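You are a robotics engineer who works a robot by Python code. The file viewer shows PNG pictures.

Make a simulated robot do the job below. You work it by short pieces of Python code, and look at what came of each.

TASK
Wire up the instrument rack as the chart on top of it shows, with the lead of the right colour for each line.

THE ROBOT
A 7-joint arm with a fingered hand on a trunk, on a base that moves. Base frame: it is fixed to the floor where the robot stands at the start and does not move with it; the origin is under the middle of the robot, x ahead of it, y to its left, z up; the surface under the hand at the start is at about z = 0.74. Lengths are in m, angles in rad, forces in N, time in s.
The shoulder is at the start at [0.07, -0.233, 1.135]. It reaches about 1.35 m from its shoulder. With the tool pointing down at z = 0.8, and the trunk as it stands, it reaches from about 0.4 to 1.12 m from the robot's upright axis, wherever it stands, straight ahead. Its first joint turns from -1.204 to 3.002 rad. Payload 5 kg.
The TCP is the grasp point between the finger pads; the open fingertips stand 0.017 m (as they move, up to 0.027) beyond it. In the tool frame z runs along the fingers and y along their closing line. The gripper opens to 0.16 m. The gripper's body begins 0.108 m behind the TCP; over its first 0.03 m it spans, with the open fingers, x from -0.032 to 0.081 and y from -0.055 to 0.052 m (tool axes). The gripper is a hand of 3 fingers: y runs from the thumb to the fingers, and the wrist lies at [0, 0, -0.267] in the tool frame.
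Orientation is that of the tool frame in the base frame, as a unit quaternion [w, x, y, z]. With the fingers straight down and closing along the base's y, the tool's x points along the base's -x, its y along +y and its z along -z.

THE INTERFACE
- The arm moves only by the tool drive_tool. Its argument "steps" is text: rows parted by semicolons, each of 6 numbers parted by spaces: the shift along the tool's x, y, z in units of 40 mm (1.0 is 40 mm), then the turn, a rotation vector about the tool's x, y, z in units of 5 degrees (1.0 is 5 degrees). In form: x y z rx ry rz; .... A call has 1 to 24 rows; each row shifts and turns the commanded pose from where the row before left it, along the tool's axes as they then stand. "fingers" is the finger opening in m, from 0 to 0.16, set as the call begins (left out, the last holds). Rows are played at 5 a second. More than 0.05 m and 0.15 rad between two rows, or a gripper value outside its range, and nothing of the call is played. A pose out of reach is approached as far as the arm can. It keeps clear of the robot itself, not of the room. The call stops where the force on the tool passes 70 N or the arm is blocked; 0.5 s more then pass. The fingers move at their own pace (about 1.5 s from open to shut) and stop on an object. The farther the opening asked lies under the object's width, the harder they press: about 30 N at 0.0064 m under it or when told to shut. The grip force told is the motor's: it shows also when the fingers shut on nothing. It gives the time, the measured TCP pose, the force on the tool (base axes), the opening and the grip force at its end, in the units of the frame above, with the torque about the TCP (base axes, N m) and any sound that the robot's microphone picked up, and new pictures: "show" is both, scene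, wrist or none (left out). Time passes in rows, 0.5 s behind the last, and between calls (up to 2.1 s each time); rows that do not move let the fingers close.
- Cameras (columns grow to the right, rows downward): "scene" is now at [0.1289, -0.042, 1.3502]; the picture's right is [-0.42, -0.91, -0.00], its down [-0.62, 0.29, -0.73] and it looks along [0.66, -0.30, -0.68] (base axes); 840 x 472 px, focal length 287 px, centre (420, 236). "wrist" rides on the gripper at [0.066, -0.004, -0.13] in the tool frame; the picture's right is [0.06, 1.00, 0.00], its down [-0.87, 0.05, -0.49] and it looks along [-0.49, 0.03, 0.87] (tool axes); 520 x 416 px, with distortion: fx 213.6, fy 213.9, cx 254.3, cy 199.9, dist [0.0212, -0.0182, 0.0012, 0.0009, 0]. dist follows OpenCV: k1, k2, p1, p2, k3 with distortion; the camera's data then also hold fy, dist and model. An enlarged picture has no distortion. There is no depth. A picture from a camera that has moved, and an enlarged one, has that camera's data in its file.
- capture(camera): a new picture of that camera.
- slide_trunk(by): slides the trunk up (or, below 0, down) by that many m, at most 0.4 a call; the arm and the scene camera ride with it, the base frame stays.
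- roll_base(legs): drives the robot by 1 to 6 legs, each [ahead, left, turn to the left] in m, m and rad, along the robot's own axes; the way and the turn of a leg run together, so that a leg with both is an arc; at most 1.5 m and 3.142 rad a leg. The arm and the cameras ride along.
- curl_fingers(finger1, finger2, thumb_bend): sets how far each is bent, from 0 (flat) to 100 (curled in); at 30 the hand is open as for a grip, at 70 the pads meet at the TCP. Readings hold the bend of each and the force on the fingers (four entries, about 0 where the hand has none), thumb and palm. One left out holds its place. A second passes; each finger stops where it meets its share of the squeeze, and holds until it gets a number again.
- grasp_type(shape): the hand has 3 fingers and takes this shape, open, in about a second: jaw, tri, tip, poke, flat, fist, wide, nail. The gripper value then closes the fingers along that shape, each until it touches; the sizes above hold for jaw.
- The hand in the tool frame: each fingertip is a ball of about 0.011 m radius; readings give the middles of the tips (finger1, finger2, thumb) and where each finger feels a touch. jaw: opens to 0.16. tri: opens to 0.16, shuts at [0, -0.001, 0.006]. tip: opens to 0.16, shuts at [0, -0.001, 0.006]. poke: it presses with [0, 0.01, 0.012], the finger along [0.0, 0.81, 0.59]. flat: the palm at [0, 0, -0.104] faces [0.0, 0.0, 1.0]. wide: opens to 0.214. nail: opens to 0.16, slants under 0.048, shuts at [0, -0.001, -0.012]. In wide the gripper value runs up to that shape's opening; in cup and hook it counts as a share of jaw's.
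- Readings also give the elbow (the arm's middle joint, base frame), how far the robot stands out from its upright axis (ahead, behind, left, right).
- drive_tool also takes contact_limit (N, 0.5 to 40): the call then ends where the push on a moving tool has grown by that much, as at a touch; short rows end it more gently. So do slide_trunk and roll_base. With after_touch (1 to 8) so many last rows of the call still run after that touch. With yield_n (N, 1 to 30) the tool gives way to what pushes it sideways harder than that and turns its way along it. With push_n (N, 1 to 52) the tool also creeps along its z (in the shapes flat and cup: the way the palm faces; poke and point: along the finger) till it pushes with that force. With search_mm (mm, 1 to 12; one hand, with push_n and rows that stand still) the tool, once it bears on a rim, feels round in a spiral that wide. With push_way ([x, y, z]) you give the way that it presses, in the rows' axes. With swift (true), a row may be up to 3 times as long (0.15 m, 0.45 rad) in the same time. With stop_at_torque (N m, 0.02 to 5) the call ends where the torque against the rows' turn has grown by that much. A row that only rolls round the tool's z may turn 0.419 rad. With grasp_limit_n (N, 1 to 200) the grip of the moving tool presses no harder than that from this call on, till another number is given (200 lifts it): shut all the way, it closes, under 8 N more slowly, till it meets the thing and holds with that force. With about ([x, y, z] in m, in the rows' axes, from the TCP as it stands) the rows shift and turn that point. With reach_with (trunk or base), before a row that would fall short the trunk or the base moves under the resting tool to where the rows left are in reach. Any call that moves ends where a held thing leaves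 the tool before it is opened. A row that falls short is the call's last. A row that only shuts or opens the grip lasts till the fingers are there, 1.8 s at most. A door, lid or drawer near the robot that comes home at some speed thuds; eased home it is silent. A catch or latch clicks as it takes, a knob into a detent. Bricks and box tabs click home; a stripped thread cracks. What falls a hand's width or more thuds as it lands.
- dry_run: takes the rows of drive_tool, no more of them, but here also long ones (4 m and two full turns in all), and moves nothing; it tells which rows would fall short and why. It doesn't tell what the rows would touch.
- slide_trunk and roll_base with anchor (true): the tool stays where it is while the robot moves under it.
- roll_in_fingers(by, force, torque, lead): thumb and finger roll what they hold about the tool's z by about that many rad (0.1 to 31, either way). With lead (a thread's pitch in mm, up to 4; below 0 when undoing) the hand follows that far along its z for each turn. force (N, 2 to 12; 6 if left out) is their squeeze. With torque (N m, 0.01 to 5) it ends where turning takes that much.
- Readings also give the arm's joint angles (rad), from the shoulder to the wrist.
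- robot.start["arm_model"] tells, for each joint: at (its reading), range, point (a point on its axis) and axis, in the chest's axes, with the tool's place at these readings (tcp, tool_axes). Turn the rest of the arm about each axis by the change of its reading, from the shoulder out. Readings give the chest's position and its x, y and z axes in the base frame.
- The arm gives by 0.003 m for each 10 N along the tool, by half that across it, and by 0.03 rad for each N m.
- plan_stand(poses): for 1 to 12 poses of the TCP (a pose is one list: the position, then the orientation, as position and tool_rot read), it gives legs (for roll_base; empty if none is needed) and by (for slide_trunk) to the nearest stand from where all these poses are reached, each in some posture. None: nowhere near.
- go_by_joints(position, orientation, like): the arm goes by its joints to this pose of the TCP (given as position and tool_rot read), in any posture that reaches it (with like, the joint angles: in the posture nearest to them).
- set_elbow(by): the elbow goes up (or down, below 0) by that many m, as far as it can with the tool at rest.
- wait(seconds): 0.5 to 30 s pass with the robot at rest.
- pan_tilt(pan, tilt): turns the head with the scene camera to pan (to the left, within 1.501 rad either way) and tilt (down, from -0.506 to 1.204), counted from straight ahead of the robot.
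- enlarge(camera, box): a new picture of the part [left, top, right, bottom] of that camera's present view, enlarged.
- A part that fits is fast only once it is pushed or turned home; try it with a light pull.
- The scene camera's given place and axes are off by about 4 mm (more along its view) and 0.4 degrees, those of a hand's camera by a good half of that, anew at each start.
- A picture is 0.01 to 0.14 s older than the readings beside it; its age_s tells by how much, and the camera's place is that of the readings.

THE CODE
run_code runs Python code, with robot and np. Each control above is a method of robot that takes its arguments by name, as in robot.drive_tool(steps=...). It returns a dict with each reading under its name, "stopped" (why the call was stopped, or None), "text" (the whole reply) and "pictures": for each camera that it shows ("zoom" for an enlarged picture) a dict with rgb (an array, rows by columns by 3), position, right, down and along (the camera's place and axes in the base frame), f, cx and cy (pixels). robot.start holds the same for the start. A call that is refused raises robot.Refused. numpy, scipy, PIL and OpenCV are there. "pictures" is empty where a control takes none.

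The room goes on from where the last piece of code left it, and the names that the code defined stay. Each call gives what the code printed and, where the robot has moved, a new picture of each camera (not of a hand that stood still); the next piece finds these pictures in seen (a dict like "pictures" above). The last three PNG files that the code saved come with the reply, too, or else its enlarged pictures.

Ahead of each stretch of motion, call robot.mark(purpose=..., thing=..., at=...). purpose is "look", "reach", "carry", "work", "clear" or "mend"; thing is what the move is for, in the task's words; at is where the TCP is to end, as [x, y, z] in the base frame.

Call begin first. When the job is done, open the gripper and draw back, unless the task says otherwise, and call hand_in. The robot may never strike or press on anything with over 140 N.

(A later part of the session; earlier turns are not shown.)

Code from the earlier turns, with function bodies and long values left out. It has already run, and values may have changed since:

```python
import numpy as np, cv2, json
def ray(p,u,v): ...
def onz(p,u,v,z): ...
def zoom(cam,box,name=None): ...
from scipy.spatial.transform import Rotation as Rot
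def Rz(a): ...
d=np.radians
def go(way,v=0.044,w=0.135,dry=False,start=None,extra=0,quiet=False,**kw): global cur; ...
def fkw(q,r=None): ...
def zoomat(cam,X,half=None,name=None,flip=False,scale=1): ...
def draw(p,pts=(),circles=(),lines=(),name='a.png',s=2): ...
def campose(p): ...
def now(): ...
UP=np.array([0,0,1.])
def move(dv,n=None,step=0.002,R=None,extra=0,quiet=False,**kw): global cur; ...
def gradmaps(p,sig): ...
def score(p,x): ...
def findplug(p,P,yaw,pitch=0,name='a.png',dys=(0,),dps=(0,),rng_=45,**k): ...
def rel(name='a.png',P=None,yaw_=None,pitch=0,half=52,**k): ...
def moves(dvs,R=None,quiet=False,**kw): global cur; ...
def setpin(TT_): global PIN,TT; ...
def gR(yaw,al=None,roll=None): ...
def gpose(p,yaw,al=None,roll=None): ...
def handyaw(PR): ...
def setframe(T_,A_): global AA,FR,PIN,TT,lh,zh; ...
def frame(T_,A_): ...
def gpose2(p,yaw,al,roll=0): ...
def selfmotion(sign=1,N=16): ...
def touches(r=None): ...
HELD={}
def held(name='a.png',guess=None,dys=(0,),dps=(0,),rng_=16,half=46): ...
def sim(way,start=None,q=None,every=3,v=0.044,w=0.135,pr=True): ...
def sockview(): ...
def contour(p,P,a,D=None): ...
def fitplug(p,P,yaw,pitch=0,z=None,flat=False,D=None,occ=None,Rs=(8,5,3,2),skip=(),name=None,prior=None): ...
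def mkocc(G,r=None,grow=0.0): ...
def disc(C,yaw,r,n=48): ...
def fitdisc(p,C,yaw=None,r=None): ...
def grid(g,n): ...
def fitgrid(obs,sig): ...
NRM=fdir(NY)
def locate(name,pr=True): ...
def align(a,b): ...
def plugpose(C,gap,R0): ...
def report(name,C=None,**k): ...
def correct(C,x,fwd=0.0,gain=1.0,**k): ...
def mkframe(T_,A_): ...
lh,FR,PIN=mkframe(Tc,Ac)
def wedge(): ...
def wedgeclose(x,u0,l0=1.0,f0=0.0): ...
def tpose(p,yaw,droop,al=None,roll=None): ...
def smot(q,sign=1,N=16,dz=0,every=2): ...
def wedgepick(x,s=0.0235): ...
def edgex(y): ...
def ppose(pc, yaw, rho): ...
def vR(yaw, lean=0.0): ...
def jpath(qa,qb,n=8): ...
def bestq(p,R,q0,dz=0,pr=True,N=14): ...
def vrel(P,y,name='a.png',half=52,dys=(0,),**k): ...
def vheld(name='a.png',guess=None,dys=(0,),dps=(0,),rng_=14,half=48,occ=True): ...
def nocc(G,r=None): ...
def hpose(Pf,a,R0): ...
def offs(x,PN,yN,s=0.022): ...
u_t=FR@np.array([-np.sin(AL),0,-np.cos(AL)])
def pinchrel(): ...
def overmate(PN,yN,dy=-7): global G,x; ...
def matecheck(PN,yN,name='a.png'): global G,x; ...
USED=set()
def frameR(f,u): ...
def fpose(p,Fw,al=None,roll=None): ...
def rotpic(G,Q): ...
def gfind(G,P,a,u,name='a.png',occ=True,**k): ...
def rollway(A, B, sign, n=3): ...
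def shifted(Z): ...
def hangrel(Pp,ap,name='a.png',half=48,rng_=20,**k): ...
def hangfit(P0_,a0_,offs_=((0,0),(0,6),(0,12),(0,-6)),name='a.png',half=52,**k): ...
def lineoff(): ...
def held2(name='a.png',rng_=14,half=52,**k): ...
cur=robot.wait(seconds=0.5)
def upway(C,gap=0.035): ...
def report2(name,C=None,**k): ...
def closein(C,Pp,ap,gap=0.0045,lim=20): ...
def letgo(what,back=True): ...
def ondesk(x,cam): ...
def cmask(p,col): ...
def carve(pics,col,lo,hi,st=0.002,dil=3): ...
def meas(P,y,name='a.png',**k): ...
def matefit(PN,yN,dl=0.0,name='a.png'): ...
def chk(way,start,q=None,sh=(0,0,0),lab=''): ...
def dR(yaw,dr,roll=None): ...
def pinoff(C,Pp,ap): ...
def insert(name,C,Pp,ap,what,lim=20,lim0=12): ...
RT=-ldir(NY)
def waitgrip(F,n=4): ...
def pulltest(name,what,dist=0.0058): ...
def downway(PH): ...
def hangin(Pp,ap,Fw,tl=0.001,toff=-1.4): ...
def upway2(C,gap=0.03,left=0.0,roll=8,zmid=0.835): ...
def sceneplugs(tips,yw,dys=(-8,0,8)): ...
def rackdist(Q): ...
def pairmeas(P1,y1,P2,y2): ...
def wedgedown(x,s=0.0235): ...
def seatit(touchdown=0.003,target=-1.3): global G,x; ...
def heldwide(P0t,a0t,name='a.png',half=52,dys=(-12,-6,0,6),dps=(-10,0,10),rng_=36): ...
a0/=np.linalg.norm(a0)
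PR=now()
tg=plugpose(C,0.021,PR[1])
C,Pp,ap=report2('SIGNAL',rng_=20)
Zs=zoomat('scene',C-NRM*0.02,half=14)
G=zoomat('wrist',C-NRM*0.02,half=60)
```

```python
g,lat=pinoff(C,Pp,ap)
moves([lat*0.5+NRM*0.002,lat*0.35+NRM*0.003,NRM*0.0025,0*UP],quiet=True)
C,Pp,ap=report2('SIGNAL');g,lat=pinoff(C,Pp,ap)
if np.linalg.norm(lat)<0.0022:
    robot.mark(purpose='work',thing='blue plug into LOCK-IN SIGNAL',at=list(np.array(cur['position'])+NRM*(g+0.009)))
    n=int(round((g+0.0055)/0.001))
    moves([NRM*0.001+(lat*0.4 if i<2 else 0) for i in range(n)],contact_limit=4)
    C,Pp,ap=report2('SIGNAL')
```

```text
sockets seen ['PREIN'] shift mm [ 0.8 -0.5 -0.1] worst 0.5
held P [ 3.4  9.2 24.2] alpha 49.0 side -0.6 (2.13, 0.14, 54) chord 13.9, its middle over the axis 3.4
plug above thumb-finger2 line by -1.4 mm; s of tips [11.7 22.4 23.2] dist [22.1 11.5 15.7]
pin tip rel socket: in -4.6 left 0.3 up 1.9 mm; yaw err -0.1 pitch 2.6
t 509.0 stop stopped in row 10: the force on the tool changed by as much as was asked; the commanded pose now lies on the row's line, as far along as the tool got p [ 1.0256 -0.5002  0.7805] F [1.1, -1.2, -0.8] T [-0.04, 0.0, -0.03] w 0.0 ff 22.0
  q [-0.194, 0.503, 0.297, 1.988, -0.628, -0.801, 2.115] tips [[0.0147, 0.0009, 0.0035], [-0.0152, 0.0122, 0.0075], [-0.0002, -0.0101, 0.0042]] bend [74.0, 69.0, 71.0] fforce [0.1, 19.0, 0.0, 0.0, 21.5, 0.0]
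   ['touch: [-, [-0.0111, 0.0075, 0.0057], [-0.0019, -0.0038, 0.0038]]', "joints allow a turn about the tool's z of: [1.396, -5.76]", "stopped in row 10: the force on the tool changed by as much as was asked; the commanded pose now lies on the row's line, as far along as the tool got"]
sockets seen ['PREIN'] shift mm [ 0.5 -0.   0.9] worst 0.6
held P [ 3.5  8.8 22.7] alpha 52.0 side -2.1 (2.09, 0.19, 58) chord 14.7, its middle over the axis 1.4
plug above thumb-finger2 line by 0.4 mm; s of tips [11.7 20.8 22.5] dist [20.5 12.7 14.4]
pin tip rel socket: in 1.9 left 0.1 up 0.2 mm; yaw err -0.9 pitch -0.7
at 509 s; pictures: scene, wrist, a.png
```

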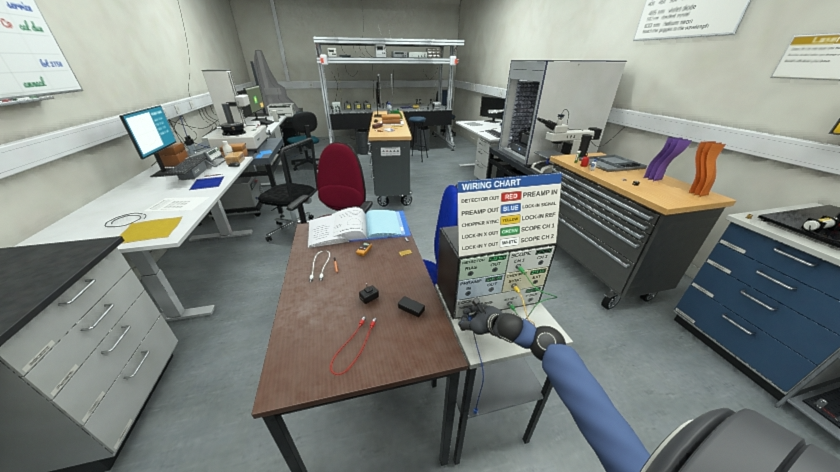

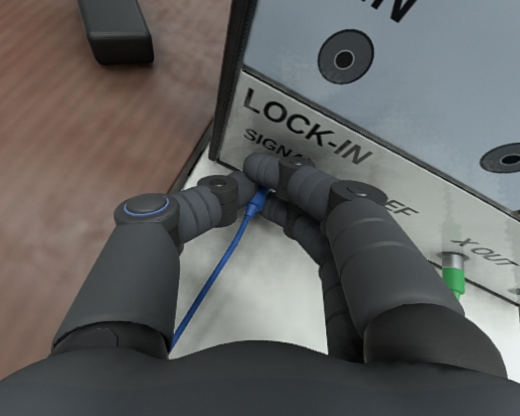

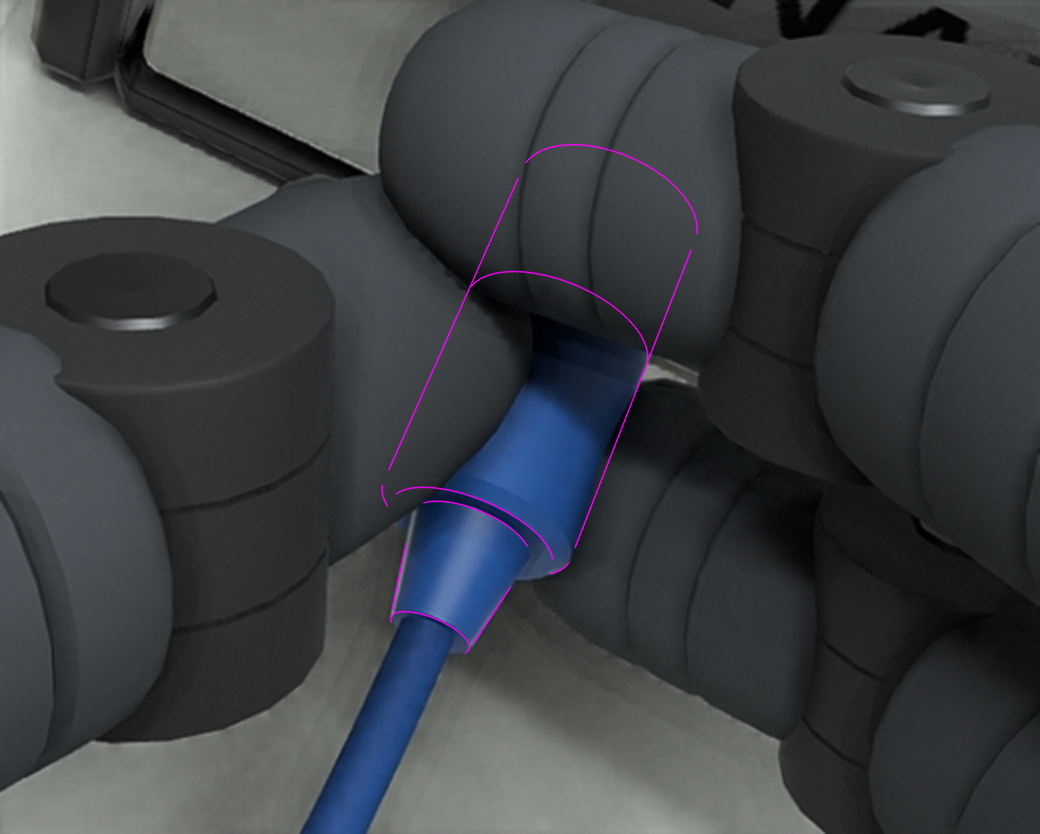

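```python
move(NRM*0.005,step=0.001,contact_limit=7)
C,Pp,ap=report2('SIGNAL')
```

```text
t 510.8 stop stopped in row 5: the force on the tool changed by as much as was asked; the commanded pose now lies on the row's line, as far along as the tool got p [ 1.0258 -0.4991  0.7814] F [0.1, -3.1, -0.9] T [-0.05, 0.01, 0.0] w 0.0 ff 21.7
  q [-0.188, 0.503, 0.295, 1.984, -0.63, -0.803, 2.115] tips [[0.0147, 0.0009, 0.0035], [-0.0149, 0.0122, 0.0061], [-0.0002, -0.0101, 0.0042]] bend [74.0, 69.0, 71.0] fforce [0.0, 19.9, 0.0, 0.0, 22.4, 0.1]
   ['touch: [-, [-0.0117, 0.0069, 0.0055], [-0.0024, -0.0053, 0.0039]]', "joints allow a turn about the tool's z of: [1.396, -5.76]", "stopped in row 5: the force on the tool changed by as much as was asked; the commanded pose now lies on the row's line, as far along as the tool got"]
sockets seen ['PREIN'] shift mm [ 0.6 -0.1  0.6] worst 0.4
held P [ 3.1  8.8 22.9] alpha 52.4 side -3.0 (2.19, 0.19, 56) chord 15.4, its middle over the axis 0.9
plug above thumb-finger2 line by -0.4 mm; s of tips [11.9 21.4 22.6] dist [20.8 12.5 14.3]
pin tip rel socket: in 4.0 left 0.1 up -0.2 mm; yaw err -1.8 pitch -1.4
at 511 s; pictures: scene, wrist, a.png
```

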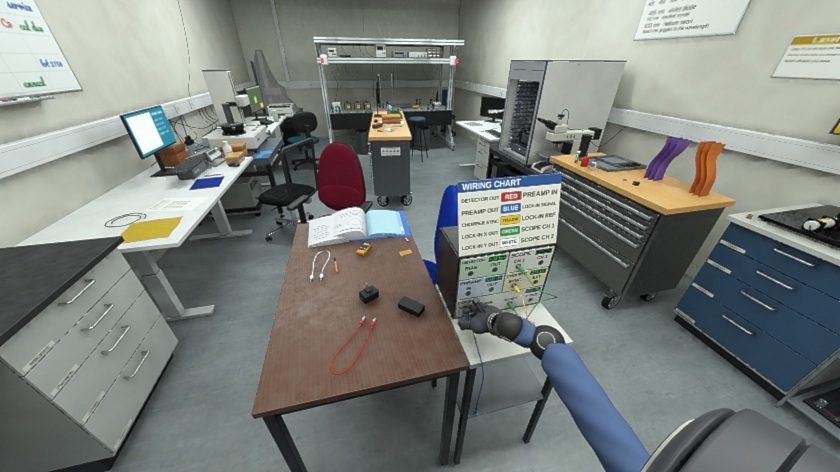

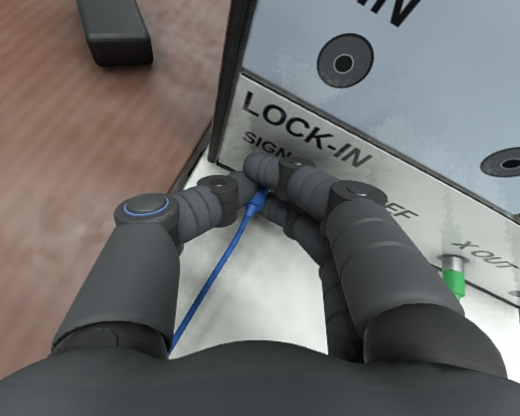

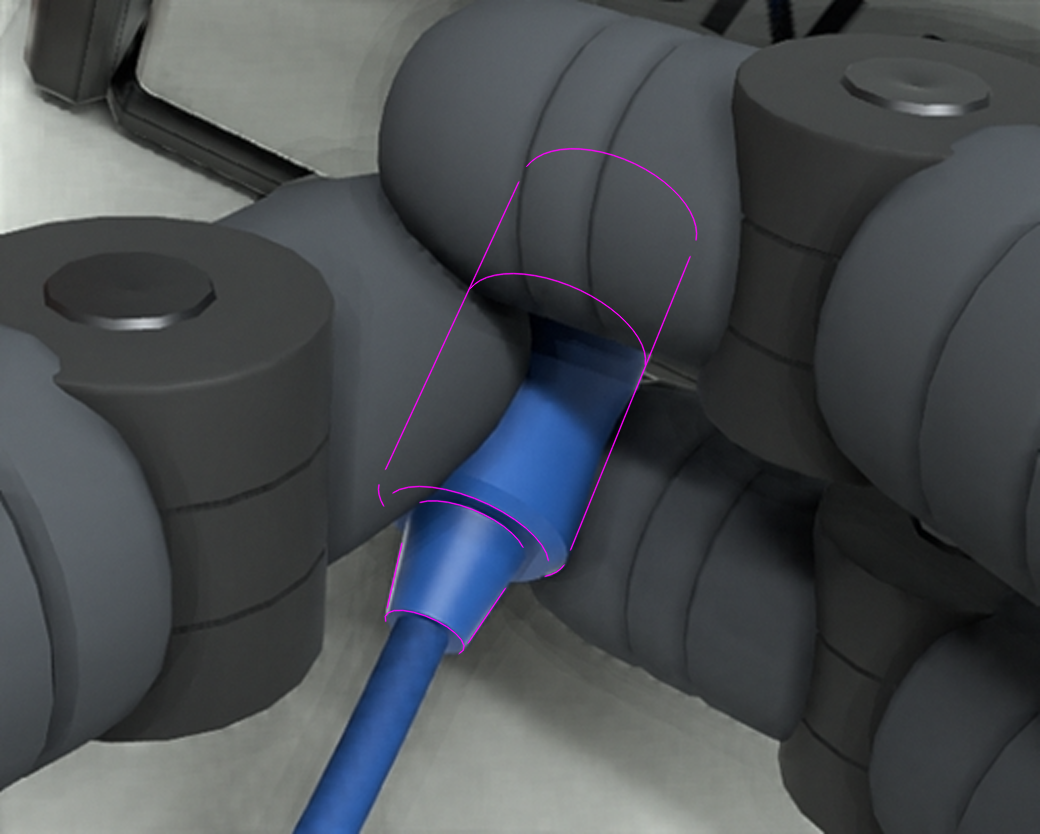

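```python
PR=now();a=HELD['a'];L=np.array([-0.58,0.81,0.10]);L-=a*(L@a);L/=np.linalg.norm(L);pv=HELD['P']-a*0.022
def alpha_of(a):b=FR.T@a;return np.degrees(np.arctan2(b[2],-b[0])),np.degrees(np.arcsin(b[1]))
for sg in (1,-1):
    Rt=Rot.from_rotvec(L*sg*d(16)).as_matrix();print(sg,alpha_of(Rt.T@a))
    if alpha_of(Rt.T@a)[0]>60:Rr=Rt
R1=PR[1]@Rr;tg=(PR[0]+PR[1]@pv-R1@pv+RT*0.0008-UP*0.0005,R1)
go([tg],start=PR,v=0.01,w=0.05,extra=1)
HELD['P']=pv+Rr.T@(HELD['P']-pv);HELD['a']=Rr.T@a
C,Pp,ap=report2('SIGNAL',rng_=24)
```

```text
1 (np.float64(68.28286185509634), np.float64(-1.1895348835228927))
-1 (np.float64(36.42345784646926), np.float64(-4.653230743888258))
t 512.4 stop None p [ 1.026  -0.501   0.7793] F [-2.5, 0.6, -2.7] T [-0.1, -0.01, 0.04] w 0.0 ff 22.1
  q [-0.276, 0.346, 0.262, 1.981, -0.159, -0.578, 1.702] tips [[0.0147, 0.0009, 0.0035], [-0.0149, 0.0122, 0.0061], [-0.0002, -0.0101, 0.0042]] bend [74.0, 69.0, 71.0] fforce [0.1, 17.9, 0.0, 0.1, 22.6, 0.1]
   ['touch: [-, [-0.0111, 0.0054, 0.0058], [-0.0019, -0.0045, 0.0044]]', "joints allow a turn about the tool's z of: [1.571, -5.236]"]
  err [ 0.001  -0.0001 -0.001 ] [ 0.36  0.12 -0.05]
sockets seen ['PREIN', 'PREOUT', 'YOUT'] shift mm [ 0.4 -1.3 -0.1] worst 0.9
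held P [-0.2  5.1 25.6] alpha 66.8 side 0.5 (2.38, 0.02, 58) chord 13.6, its middle over the axis 0.9
plug above thumb-finger2 line by -0.3 mm; s of tips [15.6 22.1 22.1] dist [22.1 12.6 14.2]
pin tip rel socket: in 3.8 left 0.2 up -0.4 mm; yaw err -0.5 pitch 0.6
at 512 s; pictures: scene, wrist, a.png
```

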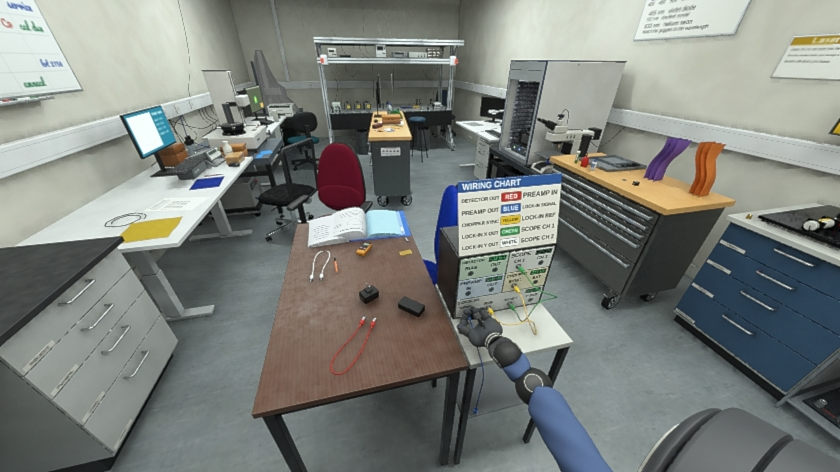

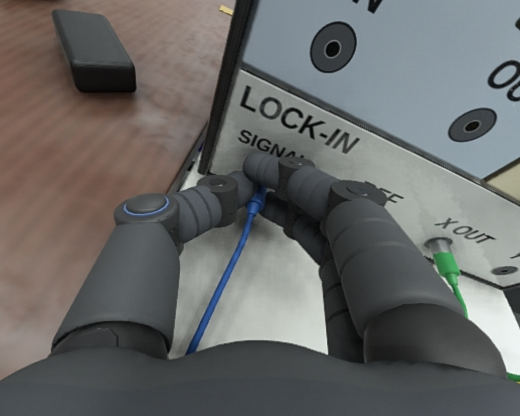

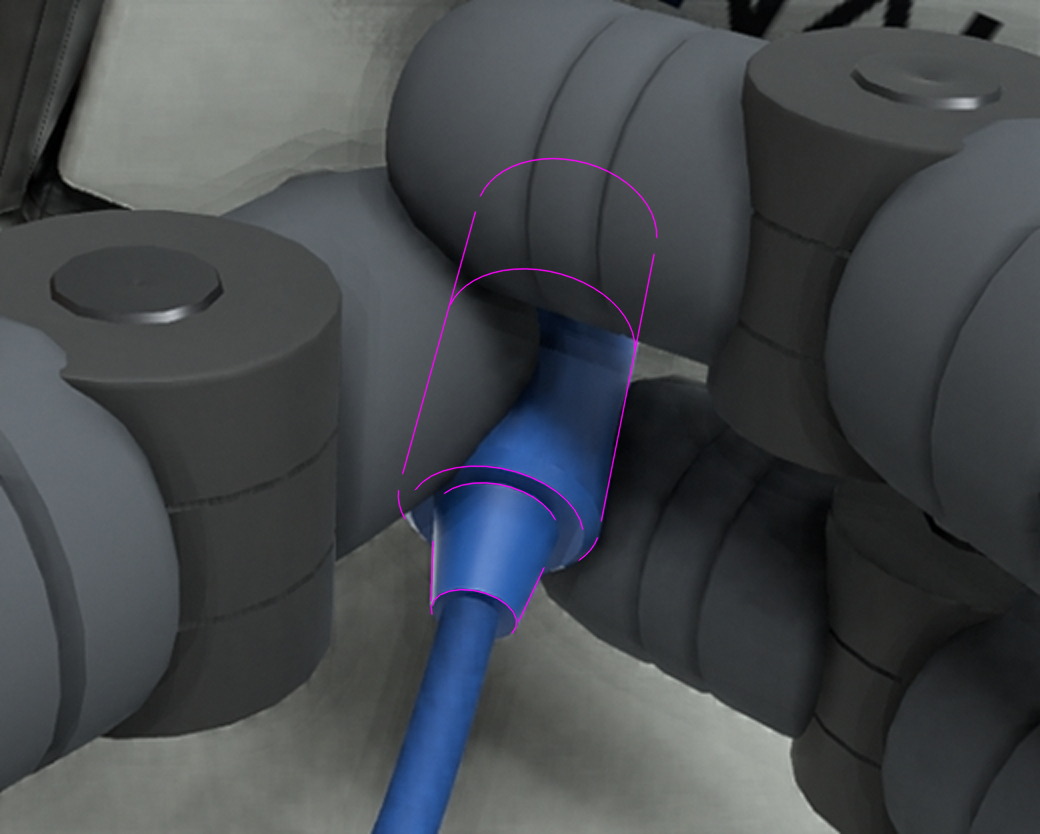

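```python
moves([NRM*0.001-RT*0.0002-UP*0.0002]*3+[NRM*0.001]*8,contact_limit=16)
C,Pp,ap=report2('SIGNAL')
```

```text
t 515.0 stop None p [ 1.0257 -0.4953  0.779 ] F [-2.5, -12.3, -1.6] T [-0.11, 0.01, 0.0] w 0.0 ff 22.1
  q [-0.262, 0.346, 0.257, 1.97, -0.157, -0.585, 1.696] tips [[0.0147, 0.0009, 0.0035], [-0.0149, 0.0122, 0.0061], [-0.0002, -0.0101, 0.0042]] bend [74.0, 69.0, 71.0] fforce [0.0, 21.0, 0.1, 0.0, 24.8, 0.0]
   ['touch: [-, [-0.0113, 0.0068, 0.0058], [-0.0021, -0.005, 0.0042]]', "joints allow a turn about the tool's z of: [1.571, -5.236]", 'heard: snap']
sockets seen ['PREIN', 'PREOUT'] shift mm [ 0.4 -0.3  0.4] worst 0.3
held P [-0.4  5.3 24.5] alpha 65.7 side 0.0 (2.5, 0.05, 62) chord 15.0, its middle over the axis 1.0
plug above thumb-finger2 line by -0.3 mm; s of tips [14.2 20.9 21.1] dist [22.  12.6 14.2]
pin tip rel socket: in 8.6 left 0.0 up -0.4 mm; yaw err -1.4 pitch 1.5
at 515 s; pictures: scene, wrist, a.png
```

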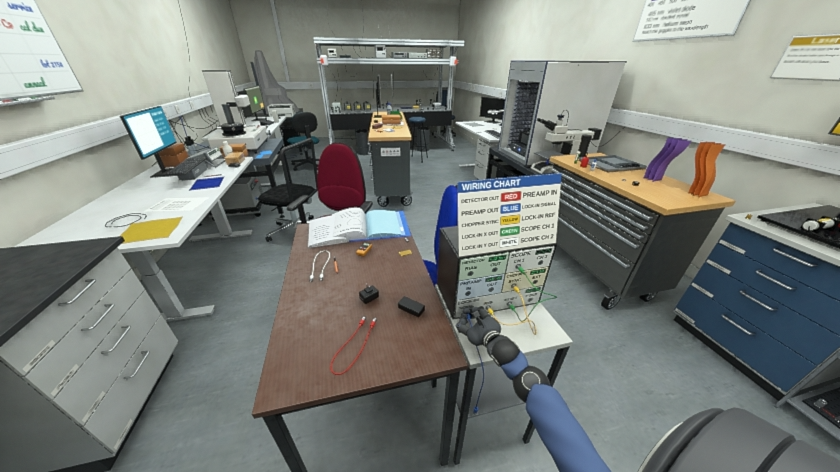

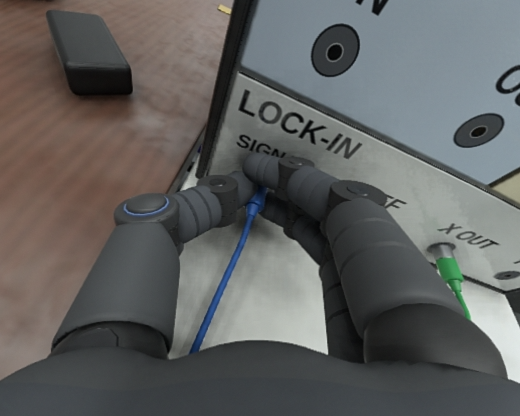

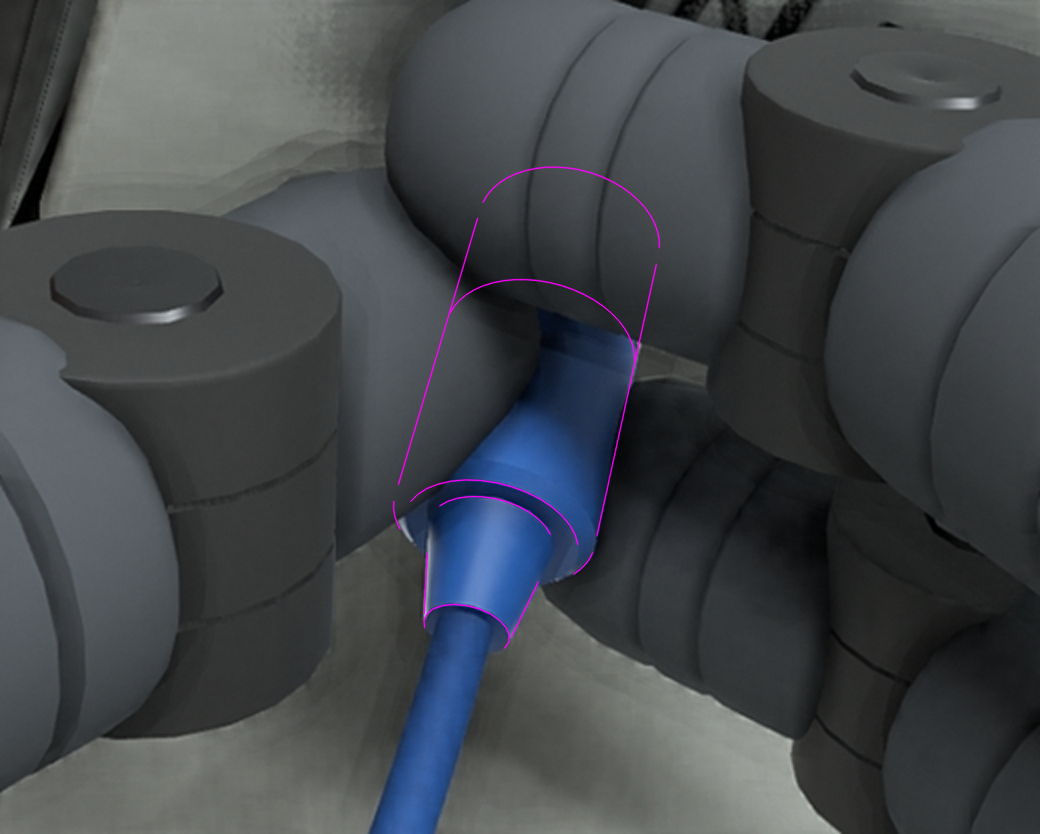

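```python
C,Pp,ap=pulltest('SIGNAL','the blue plug in LOCK-IN SIGNAL',0.0074)
Zh=zoom('scene',[447,385,507,435],'b.png')
```

```text
t 516.8 stop None p [ 1.0251 -0.4956  0.7783] F [-0.8, 1.5, -1.1] T [-0.06, 0.05, 0.04] w 0.0 ff 22.1
  q [-0.269, 0.353, 0.251, 1.974, -0.147, -0.581, 1.7] tips [[0.0147, 0.0009, 0.0035], [-0.0139, 0.0122, 0.0072], [-0.0002, -0.0101, 0.0042]] bend [74.0, 69.0, 71.0] fforce [0.0, 17.3, 0.1, 0.0, 21.0, 0.1]
   ['mean force: [0.07, 1.61, -1.25]', 'touch: [-, [-0.0109, 0.0076, 0.0056], [-0.0027, -0.0038, 0.0037]]', "joints allow a turn about the tool's z of: [1.571, -5.236]"]
sockets seen ['PREIN', 'PREOUT', 'YOUT'] shift mm [ 0.9 -1.   0.1] worst 0.8
held P [ 0.   5.9 25.4] alpha 65.5 side -0.2 (2.31, 0.06, 57) chord 14.2, its middle over the axis 1.4
plug above thumb-finger2 line by -0.3 mm; s of tips [15.3 20.6 22.3] dist [22.  11.8 14.5]
pin tip rel socket: in 8.5 left -0.1 up -0.0 mm; yaw err -1.7 pitch 1.9
at 517 s; pictures: scene, wrist, a.png, b.png
```

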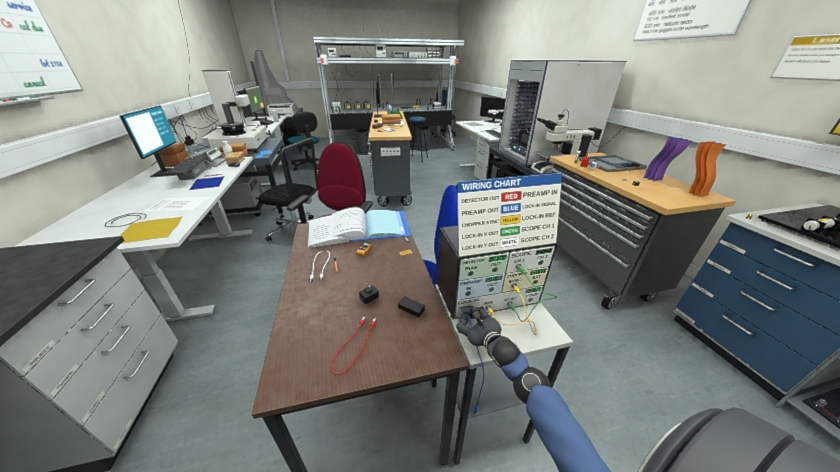

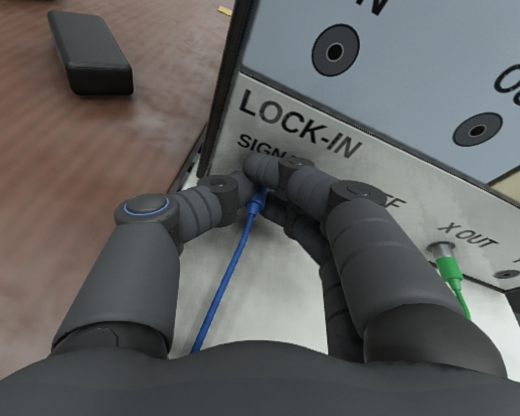

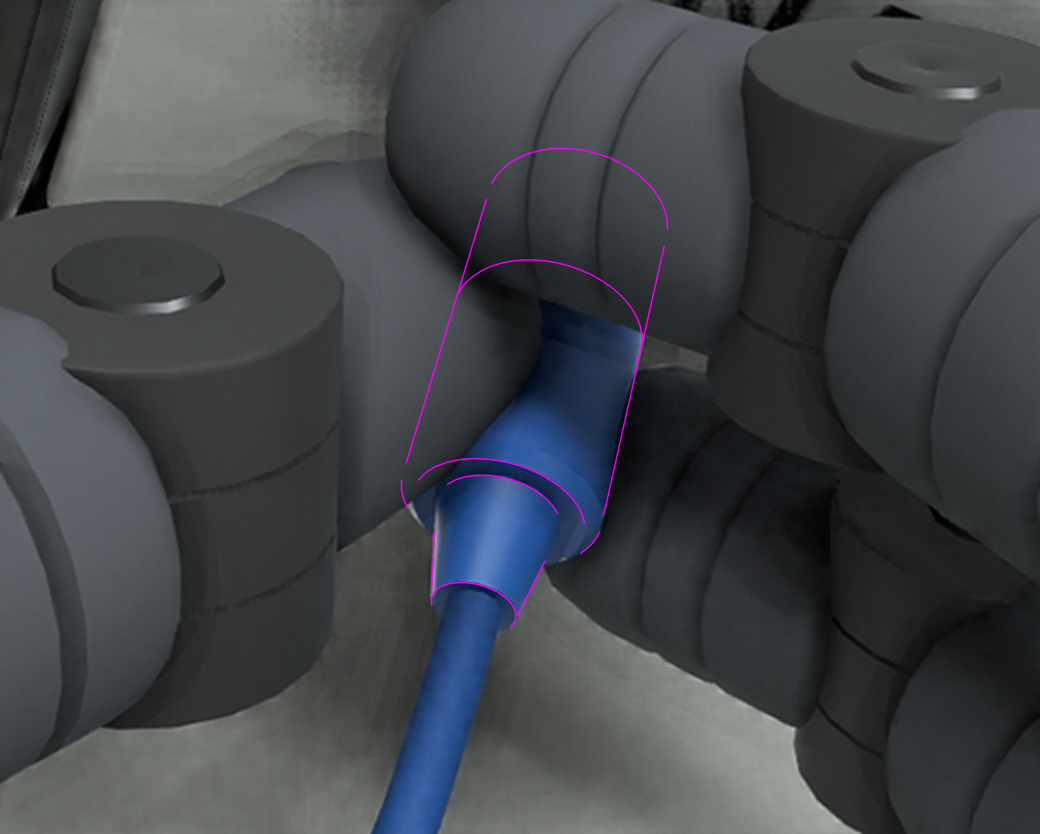

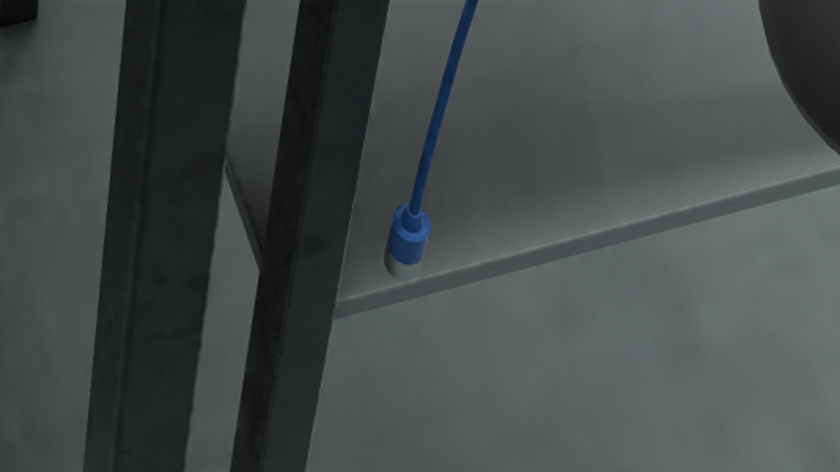

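```python
move(-NRM*0.0016,n=1,extra=2)
C,Pp,ap=report2('SIGNAL')
H=shifted(Zh)
for z in (0.48,0.493,0.50):print('tail',onz(H,414,213,z))
def ony(p,u,v,y):
    o,dd=ray(p,u,v);return o+dd*(y-o[1])/dd[1]
for y in (-0.66,-0.65,-0.64):print('leg right edge',ony(H,385,20,y),ony(H,307,460,y),'| left edge of face',ony(H,330,20,y),ony(H,258,460,y))
```

```text
t 517.4 stop None p [ 1.0251 -0.496   0.7783] F [0.3, 4.0, -1.6] T [-0.02, 0.0, 0.04] w 0.0 ff 22.0
  q [-0.271, 0.353, 0.251, 1.976, -0.147, -0.578, 1.7] tips [[0.0147, 0.0009, 0.0035], [-0.0139, 0.0122, 0.0072], [-0.0002, -0.0101, 0.0042]] bend [74.0, 69.0, 71.0] fforce [0.1, 16.5, 0.0, 0.0, 19.6, 0.1]
   ['mean force: [0.7, 4.69, -1.16]', 'touch: [-, [-0.0109, 0.007, 0.0062], [-0.0023, -0.004, 0.0043]]', "joints allow a turn about the tool's z of: [1.571, -5.236]"]
sockets seen ['PREIN', 'PREOUT', 'YOUT'] shift mm [ 0.8 -0.9  0.1] worst 0.7
held P [-0.   5.8 25.9] alpha 65.7 side 0.2 (2.35, 0.02, 56) chord 14.1, its middle over the axis 1.4
plug above thumb-finger2 line by -0.6 mm; s of tips [15.7 21.1 22.6] dist [22.3 11.7 14.6]
pin tip rel socket: in 8.6 left 0.0 up -0.3 mm; yaw err -1.2 pitch 1.8
tail [ 1.0092 -0.6662  0.48  ]
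tail [ 1.0049 -0.672   0.493 ]
tail [ 1.0025 -0.6751  0.5   ]
leg right edge [ 0.9862 -0.66    0.6122] [ 0.9832 -0.66    0.2881] | left edge of face [ 0.9632 -0.66    0.6238] [ 0.9593 -0.66    0.3043]
leg right edge [ 0.9931 -0.65    0.5925] [ 0.9901 -0.65    0.2618] | left edge of face [ 0.9697 -0.65    0.6044] [ 0.9657 -0.65    0.2784]
leg right edge [ 1.0001 -0.64    0.5728] [ 0.997  -0.64    0.2355] | left edge of face [ 0.9762 -0.64    0.5849] [ 0.9721 -0.64    0.2524]
at 517 s; pictures: scene, wrist, a.png
```

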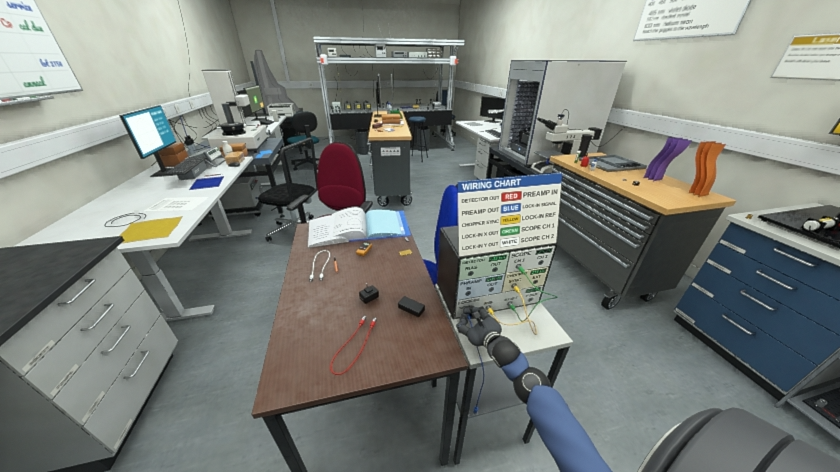

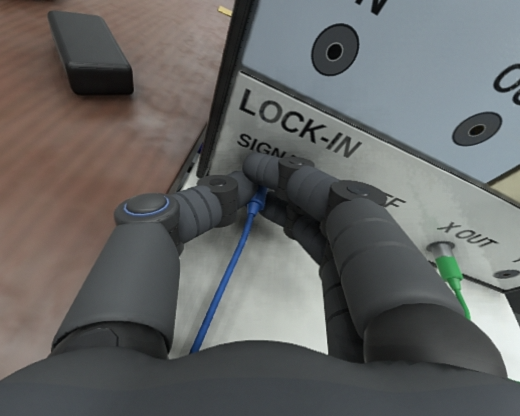

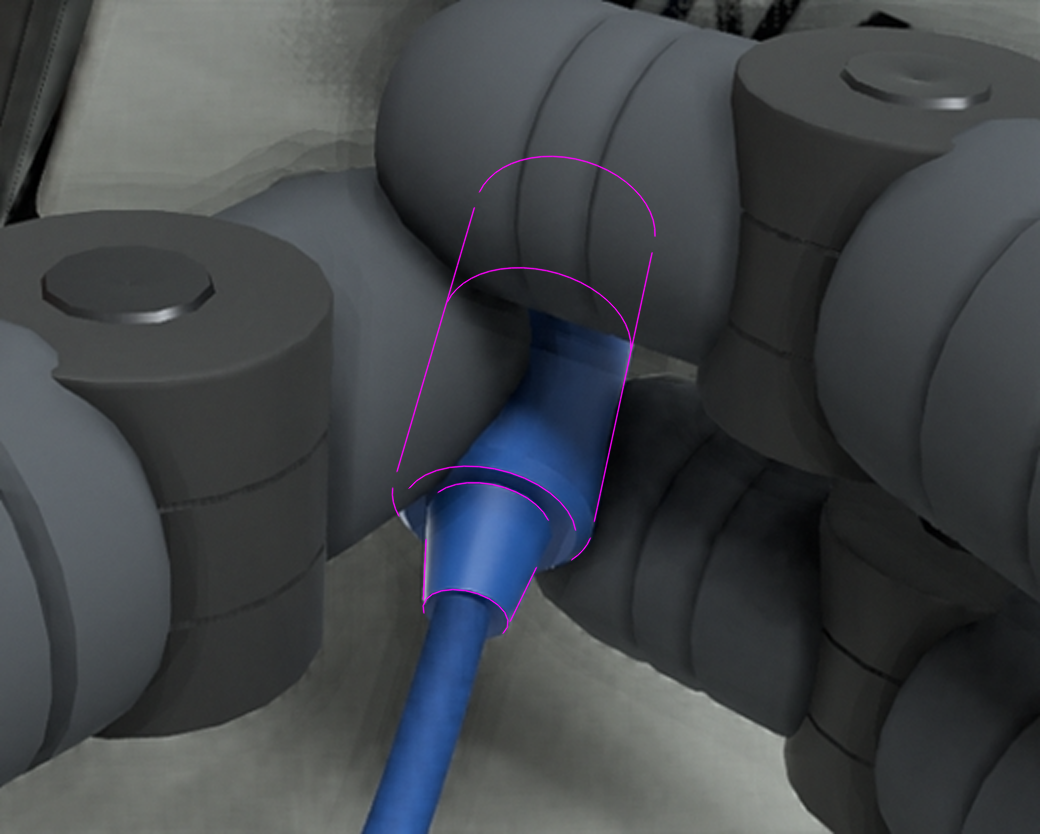

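```python
USED.add('SIGNAL')
uH=Rz(d(25))@(-NRM);FH=frameR(-UP,uH)
def downway(PH):
    PR=now();hov=fpose(PH+UP*0.07+FH[:,2]*0.046,FH);f,ang=rollway(PR,hov,-1);x0,x1=PR[0][0],hov[0][0];e=-0.672-0.066*(x1-1.2);z0=PR[0][2]
    P=lambda t,yy,z:np.array([x0+(x1-x0)*t,e+yy,z])
    return PR,[(PR[0]-0.02*NRM+0.022*UP,PR[1]),(PR[0]-0.09*NRM+0.075*UP,f(0.03,0.02)),(P(0.5,-0.028,max(0.86,z0+0.03)),f(0.25,0.25)),(P(0.8,-0.105,0.80),f(0.62,0.6)),(P(1,-0.105,max(0.66,hov[0][2]+0.09)),f(0.92,0.92)),hov],ang
PH=np.array([1.005,-0.672,0.455])
PR,way,ang=downway(PH);print(np.degrees(ang),way[-1][0])
Q=chk(way+[fpose(PH+FH@[-0.0245,0.001,0.001],FH)],PR);print(fkw(Q[-1])[2][[3,4,5]]);go(way,start=PR,dry=True)
```

```text
-205.5598049834455 [ 1.0281 -0.7215  0.5277]
 rows 33 short 0.000 margins [0.24 0.76 2.07 0.11 0.83 1.25 1.22] end [-0.18  0.91 -0.36  1.68 -0.63 -0.56 -0.96]
[[ 1.2619 -1.1517  0.9808]
 [ 1.1104 -0.7989  0.7965]
 [ 1.0503 -0.7676  0.7311]]
32 rows: every row is in reach
fingertips at the last pose, as now bent (base frame): [[1.039, -0.732, 0.521], [1.009, -0.72, 0.525], [1.035, -0.715, 0.526]]
at 517 s; pictures: scene, wrist
```

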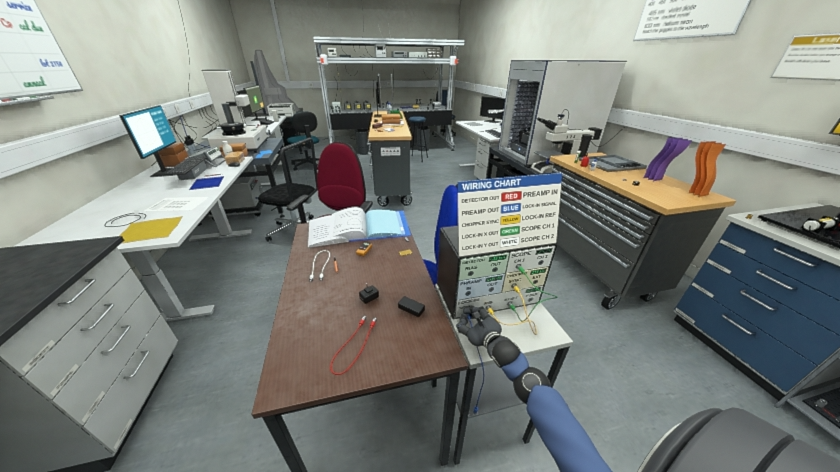

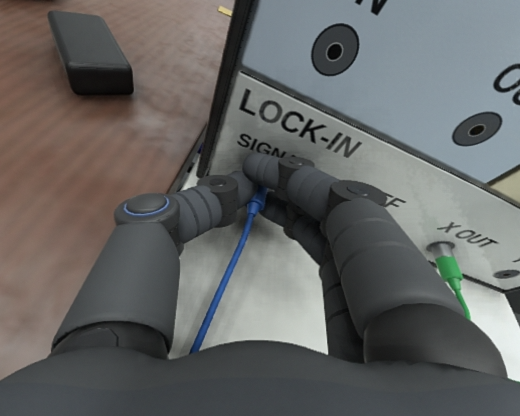

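```python
letgo('blue plug in LOCK-IN SIGNAL',back=False)
PR,way,ang=downway(PH)
robot.mark(purpose='reach',thing='blue lead, second plug',at=list(way[-1][0]))
go(way,start=PR,fingers=0.02,extra=1)
def hangfind(PH,n=2):
    out=[]
    for i in range(n):
        G=zoomat('wrist',PH+UP*0.018,half=44);c=[]
        for off in ((0,0,0),(0.008,0,0),(-0.008,0,0),(0,0.008,0),(0,-0.008,0)):
            Pp,ap,q=gfind(G,PH+FH@np.array(off),-UP,FH[:,2],rng_=56,dys=(-5,5),name=None);c.append((q[0],Pp,ap,q))
        c.sort(key=lambda t:-t[0]);_,Pp,ap,q=c[0];print(Pp,ap,q);out.append(np.r_[Pp,ap])
        draw(G,lines=[cc for n_,cc in contour(G,Pp,ap)],name='a.png')
    m=np.mean(out,0);return m[:3],m[3:]/np.linalg.norm(m[3:])
Pp,ap=hangfind(PH)
```

```text
t 527.0 stop None p [ 1.0299 -0.7225  0.5288] F [-0.5, 0.4, 0.0] T [-0.01, -0.03, 0.0] w 0.0207 ff 0.0
  q [-0.316, 1.005, -0.284, 1.831, -0.646, -0.569, -0.862] tips [[0.0153, 0.0206, 0.0055], [-0.0151, 0.0214, 0.0068], [-0.0007, -0.0221, 0.0052]] bend [65.0, 65.0, 65.0] fforce [0.0, 0.0, 0.0, 0.0, 0.1, 0.0]
   ["joints allow a turn about the tool's z of: [4.712, -2.269]"]
  err [ 0.0018 -0.001   0.0011] [-0.4  -0.13  0.24]
[ 1.0039 -0.6728  0.4511] [-0.0149  0.0094 -0.9998] (3.11, 0.12, 110)
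[ 1.0037 -0.6725  0.4508] [-0.0126  0.0086 -0.9999] (3.13, 0.2, 112)
at 527 s; pictures: scene, wrist, a.png
```

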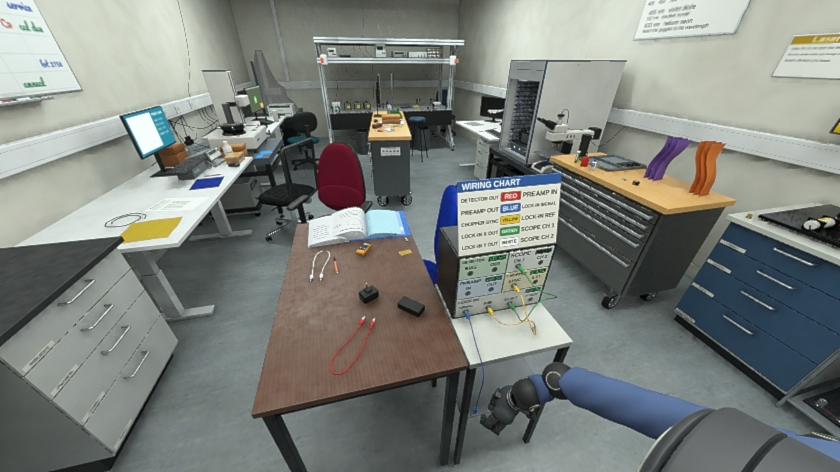

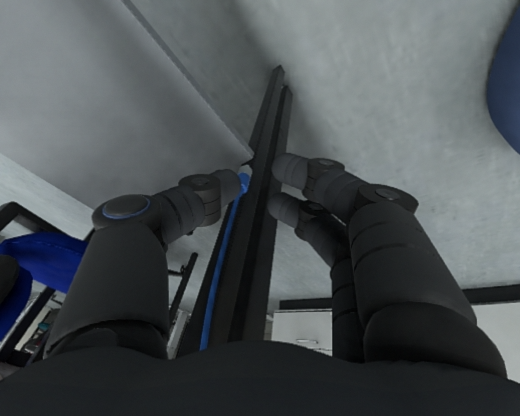

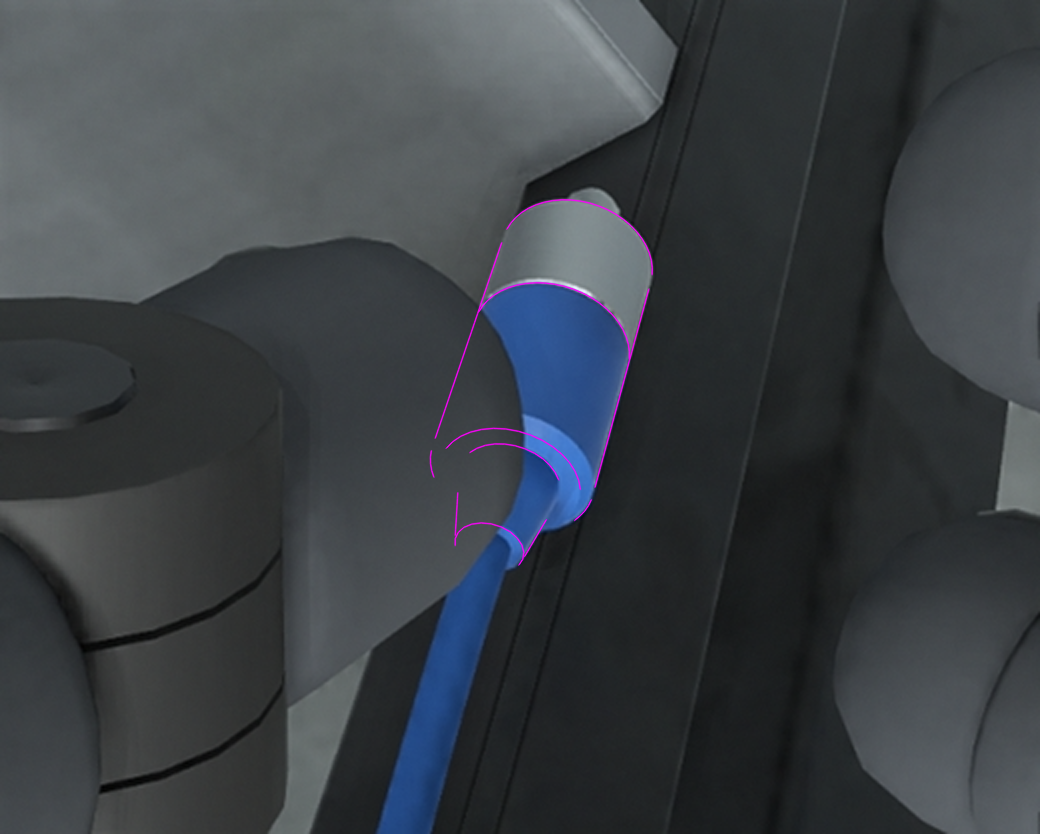

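```python
G=zoomat('wrist',PH+UP*0.018,half=44)
def vline(p,u,v):
    o,dd=ray(p,u,v);return o[:2],dd[:2]/np.linalg.norm(dd[:2])
for (u,v),(u2,v2) in (((700/2,30/2),(385,20)),((490/2,800/2),(307,460)),((490/2,800/2),(385,20))):
    o1,d1=vline(G,u,v);o2,d2=vline(H,u2,v2);t=np.linalg.solve(np.c_[d1,-d2],o2-o1);print('leg corner',o1+d1*t[0])
tgf=fpose(Pp+FH@[-0.0245,0.001,0.001],FH)
for t in np.array(cur['fingertips']):print(tgf[0]+tgf[1]@t)
```

```text
leg corner [ 0.9866 -0.6593]
leg corner [ 0.9851 -0.6572]
leg corner [ 0.9867 -0.6592]
[ 1.0075 -0.7021  0.465 ]
[ 0.9851 -0.6834  0.4736]
[ 1.0255 -0.6619  0.4769]
at 527 s; pictures: 2296_zoom.png
```

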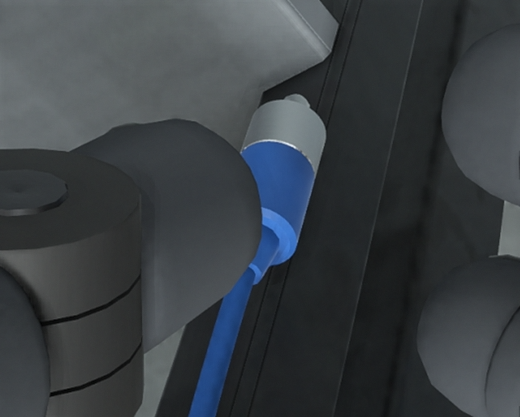

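```python
tg=fpose(Pp+FH@[-0.031,0.001,0.014],FH)
robot.mark(purpose='reach',thing='blue lead, second plug',at=list(tgf[0]))
go([tg],start=now(),v=0.02,extra=1,fingers=0.0165)
def hangrel2(Pp,ap,**k):
    Pp,ap,_=hangfit(Pp,ap,**k);P0,R0=now();return Pp,ap,frameR(ap,FH[:,2])
Pp,ap,Fw=hangrel2(Pp,ap)
```

```text
t 528.2 stop None p [ 1.0194 -0.6925  0.4841] F [-0.4, 0.5, -0.2] T [-0.04, 0.0, 0.01] w 0.0161 ff 0.1
  q [-0.223, 0.915, -0.333, 1.707, -0.627, -0.571, -0.962] tips [[0.0147, 0.0192, 0.0059], [-0.0151, 0.0185, 0.0068], [-0.0002, -0.0206, 0.0047]] bend [66.0, 66.0, 66.0] fforce [0.1, 0.0, 0.0, 0.1, 0.0, 0.1]
   ["joints allow a turn about the tool's z of: [4.538, -2.269]"]
  err [ 0.0032 -0.0006 -0.0006] [-0.14 -0.11  0.22]
plug [ 1.0045 -0.6729  0.4506] [-0.016  0.014 -1.   ] (4.08, 0.09, 148) | pinch rel front f,l,u [-30.    2.3  14.4] alpha 70.1 side -0.8
plug above thumb-finger2 line by -14.3 mm; s of tips [20.  28.4 31.8] dist [41.8 24.3 26.3]
at 528 s; pictures: scene, wrist, a.png
```

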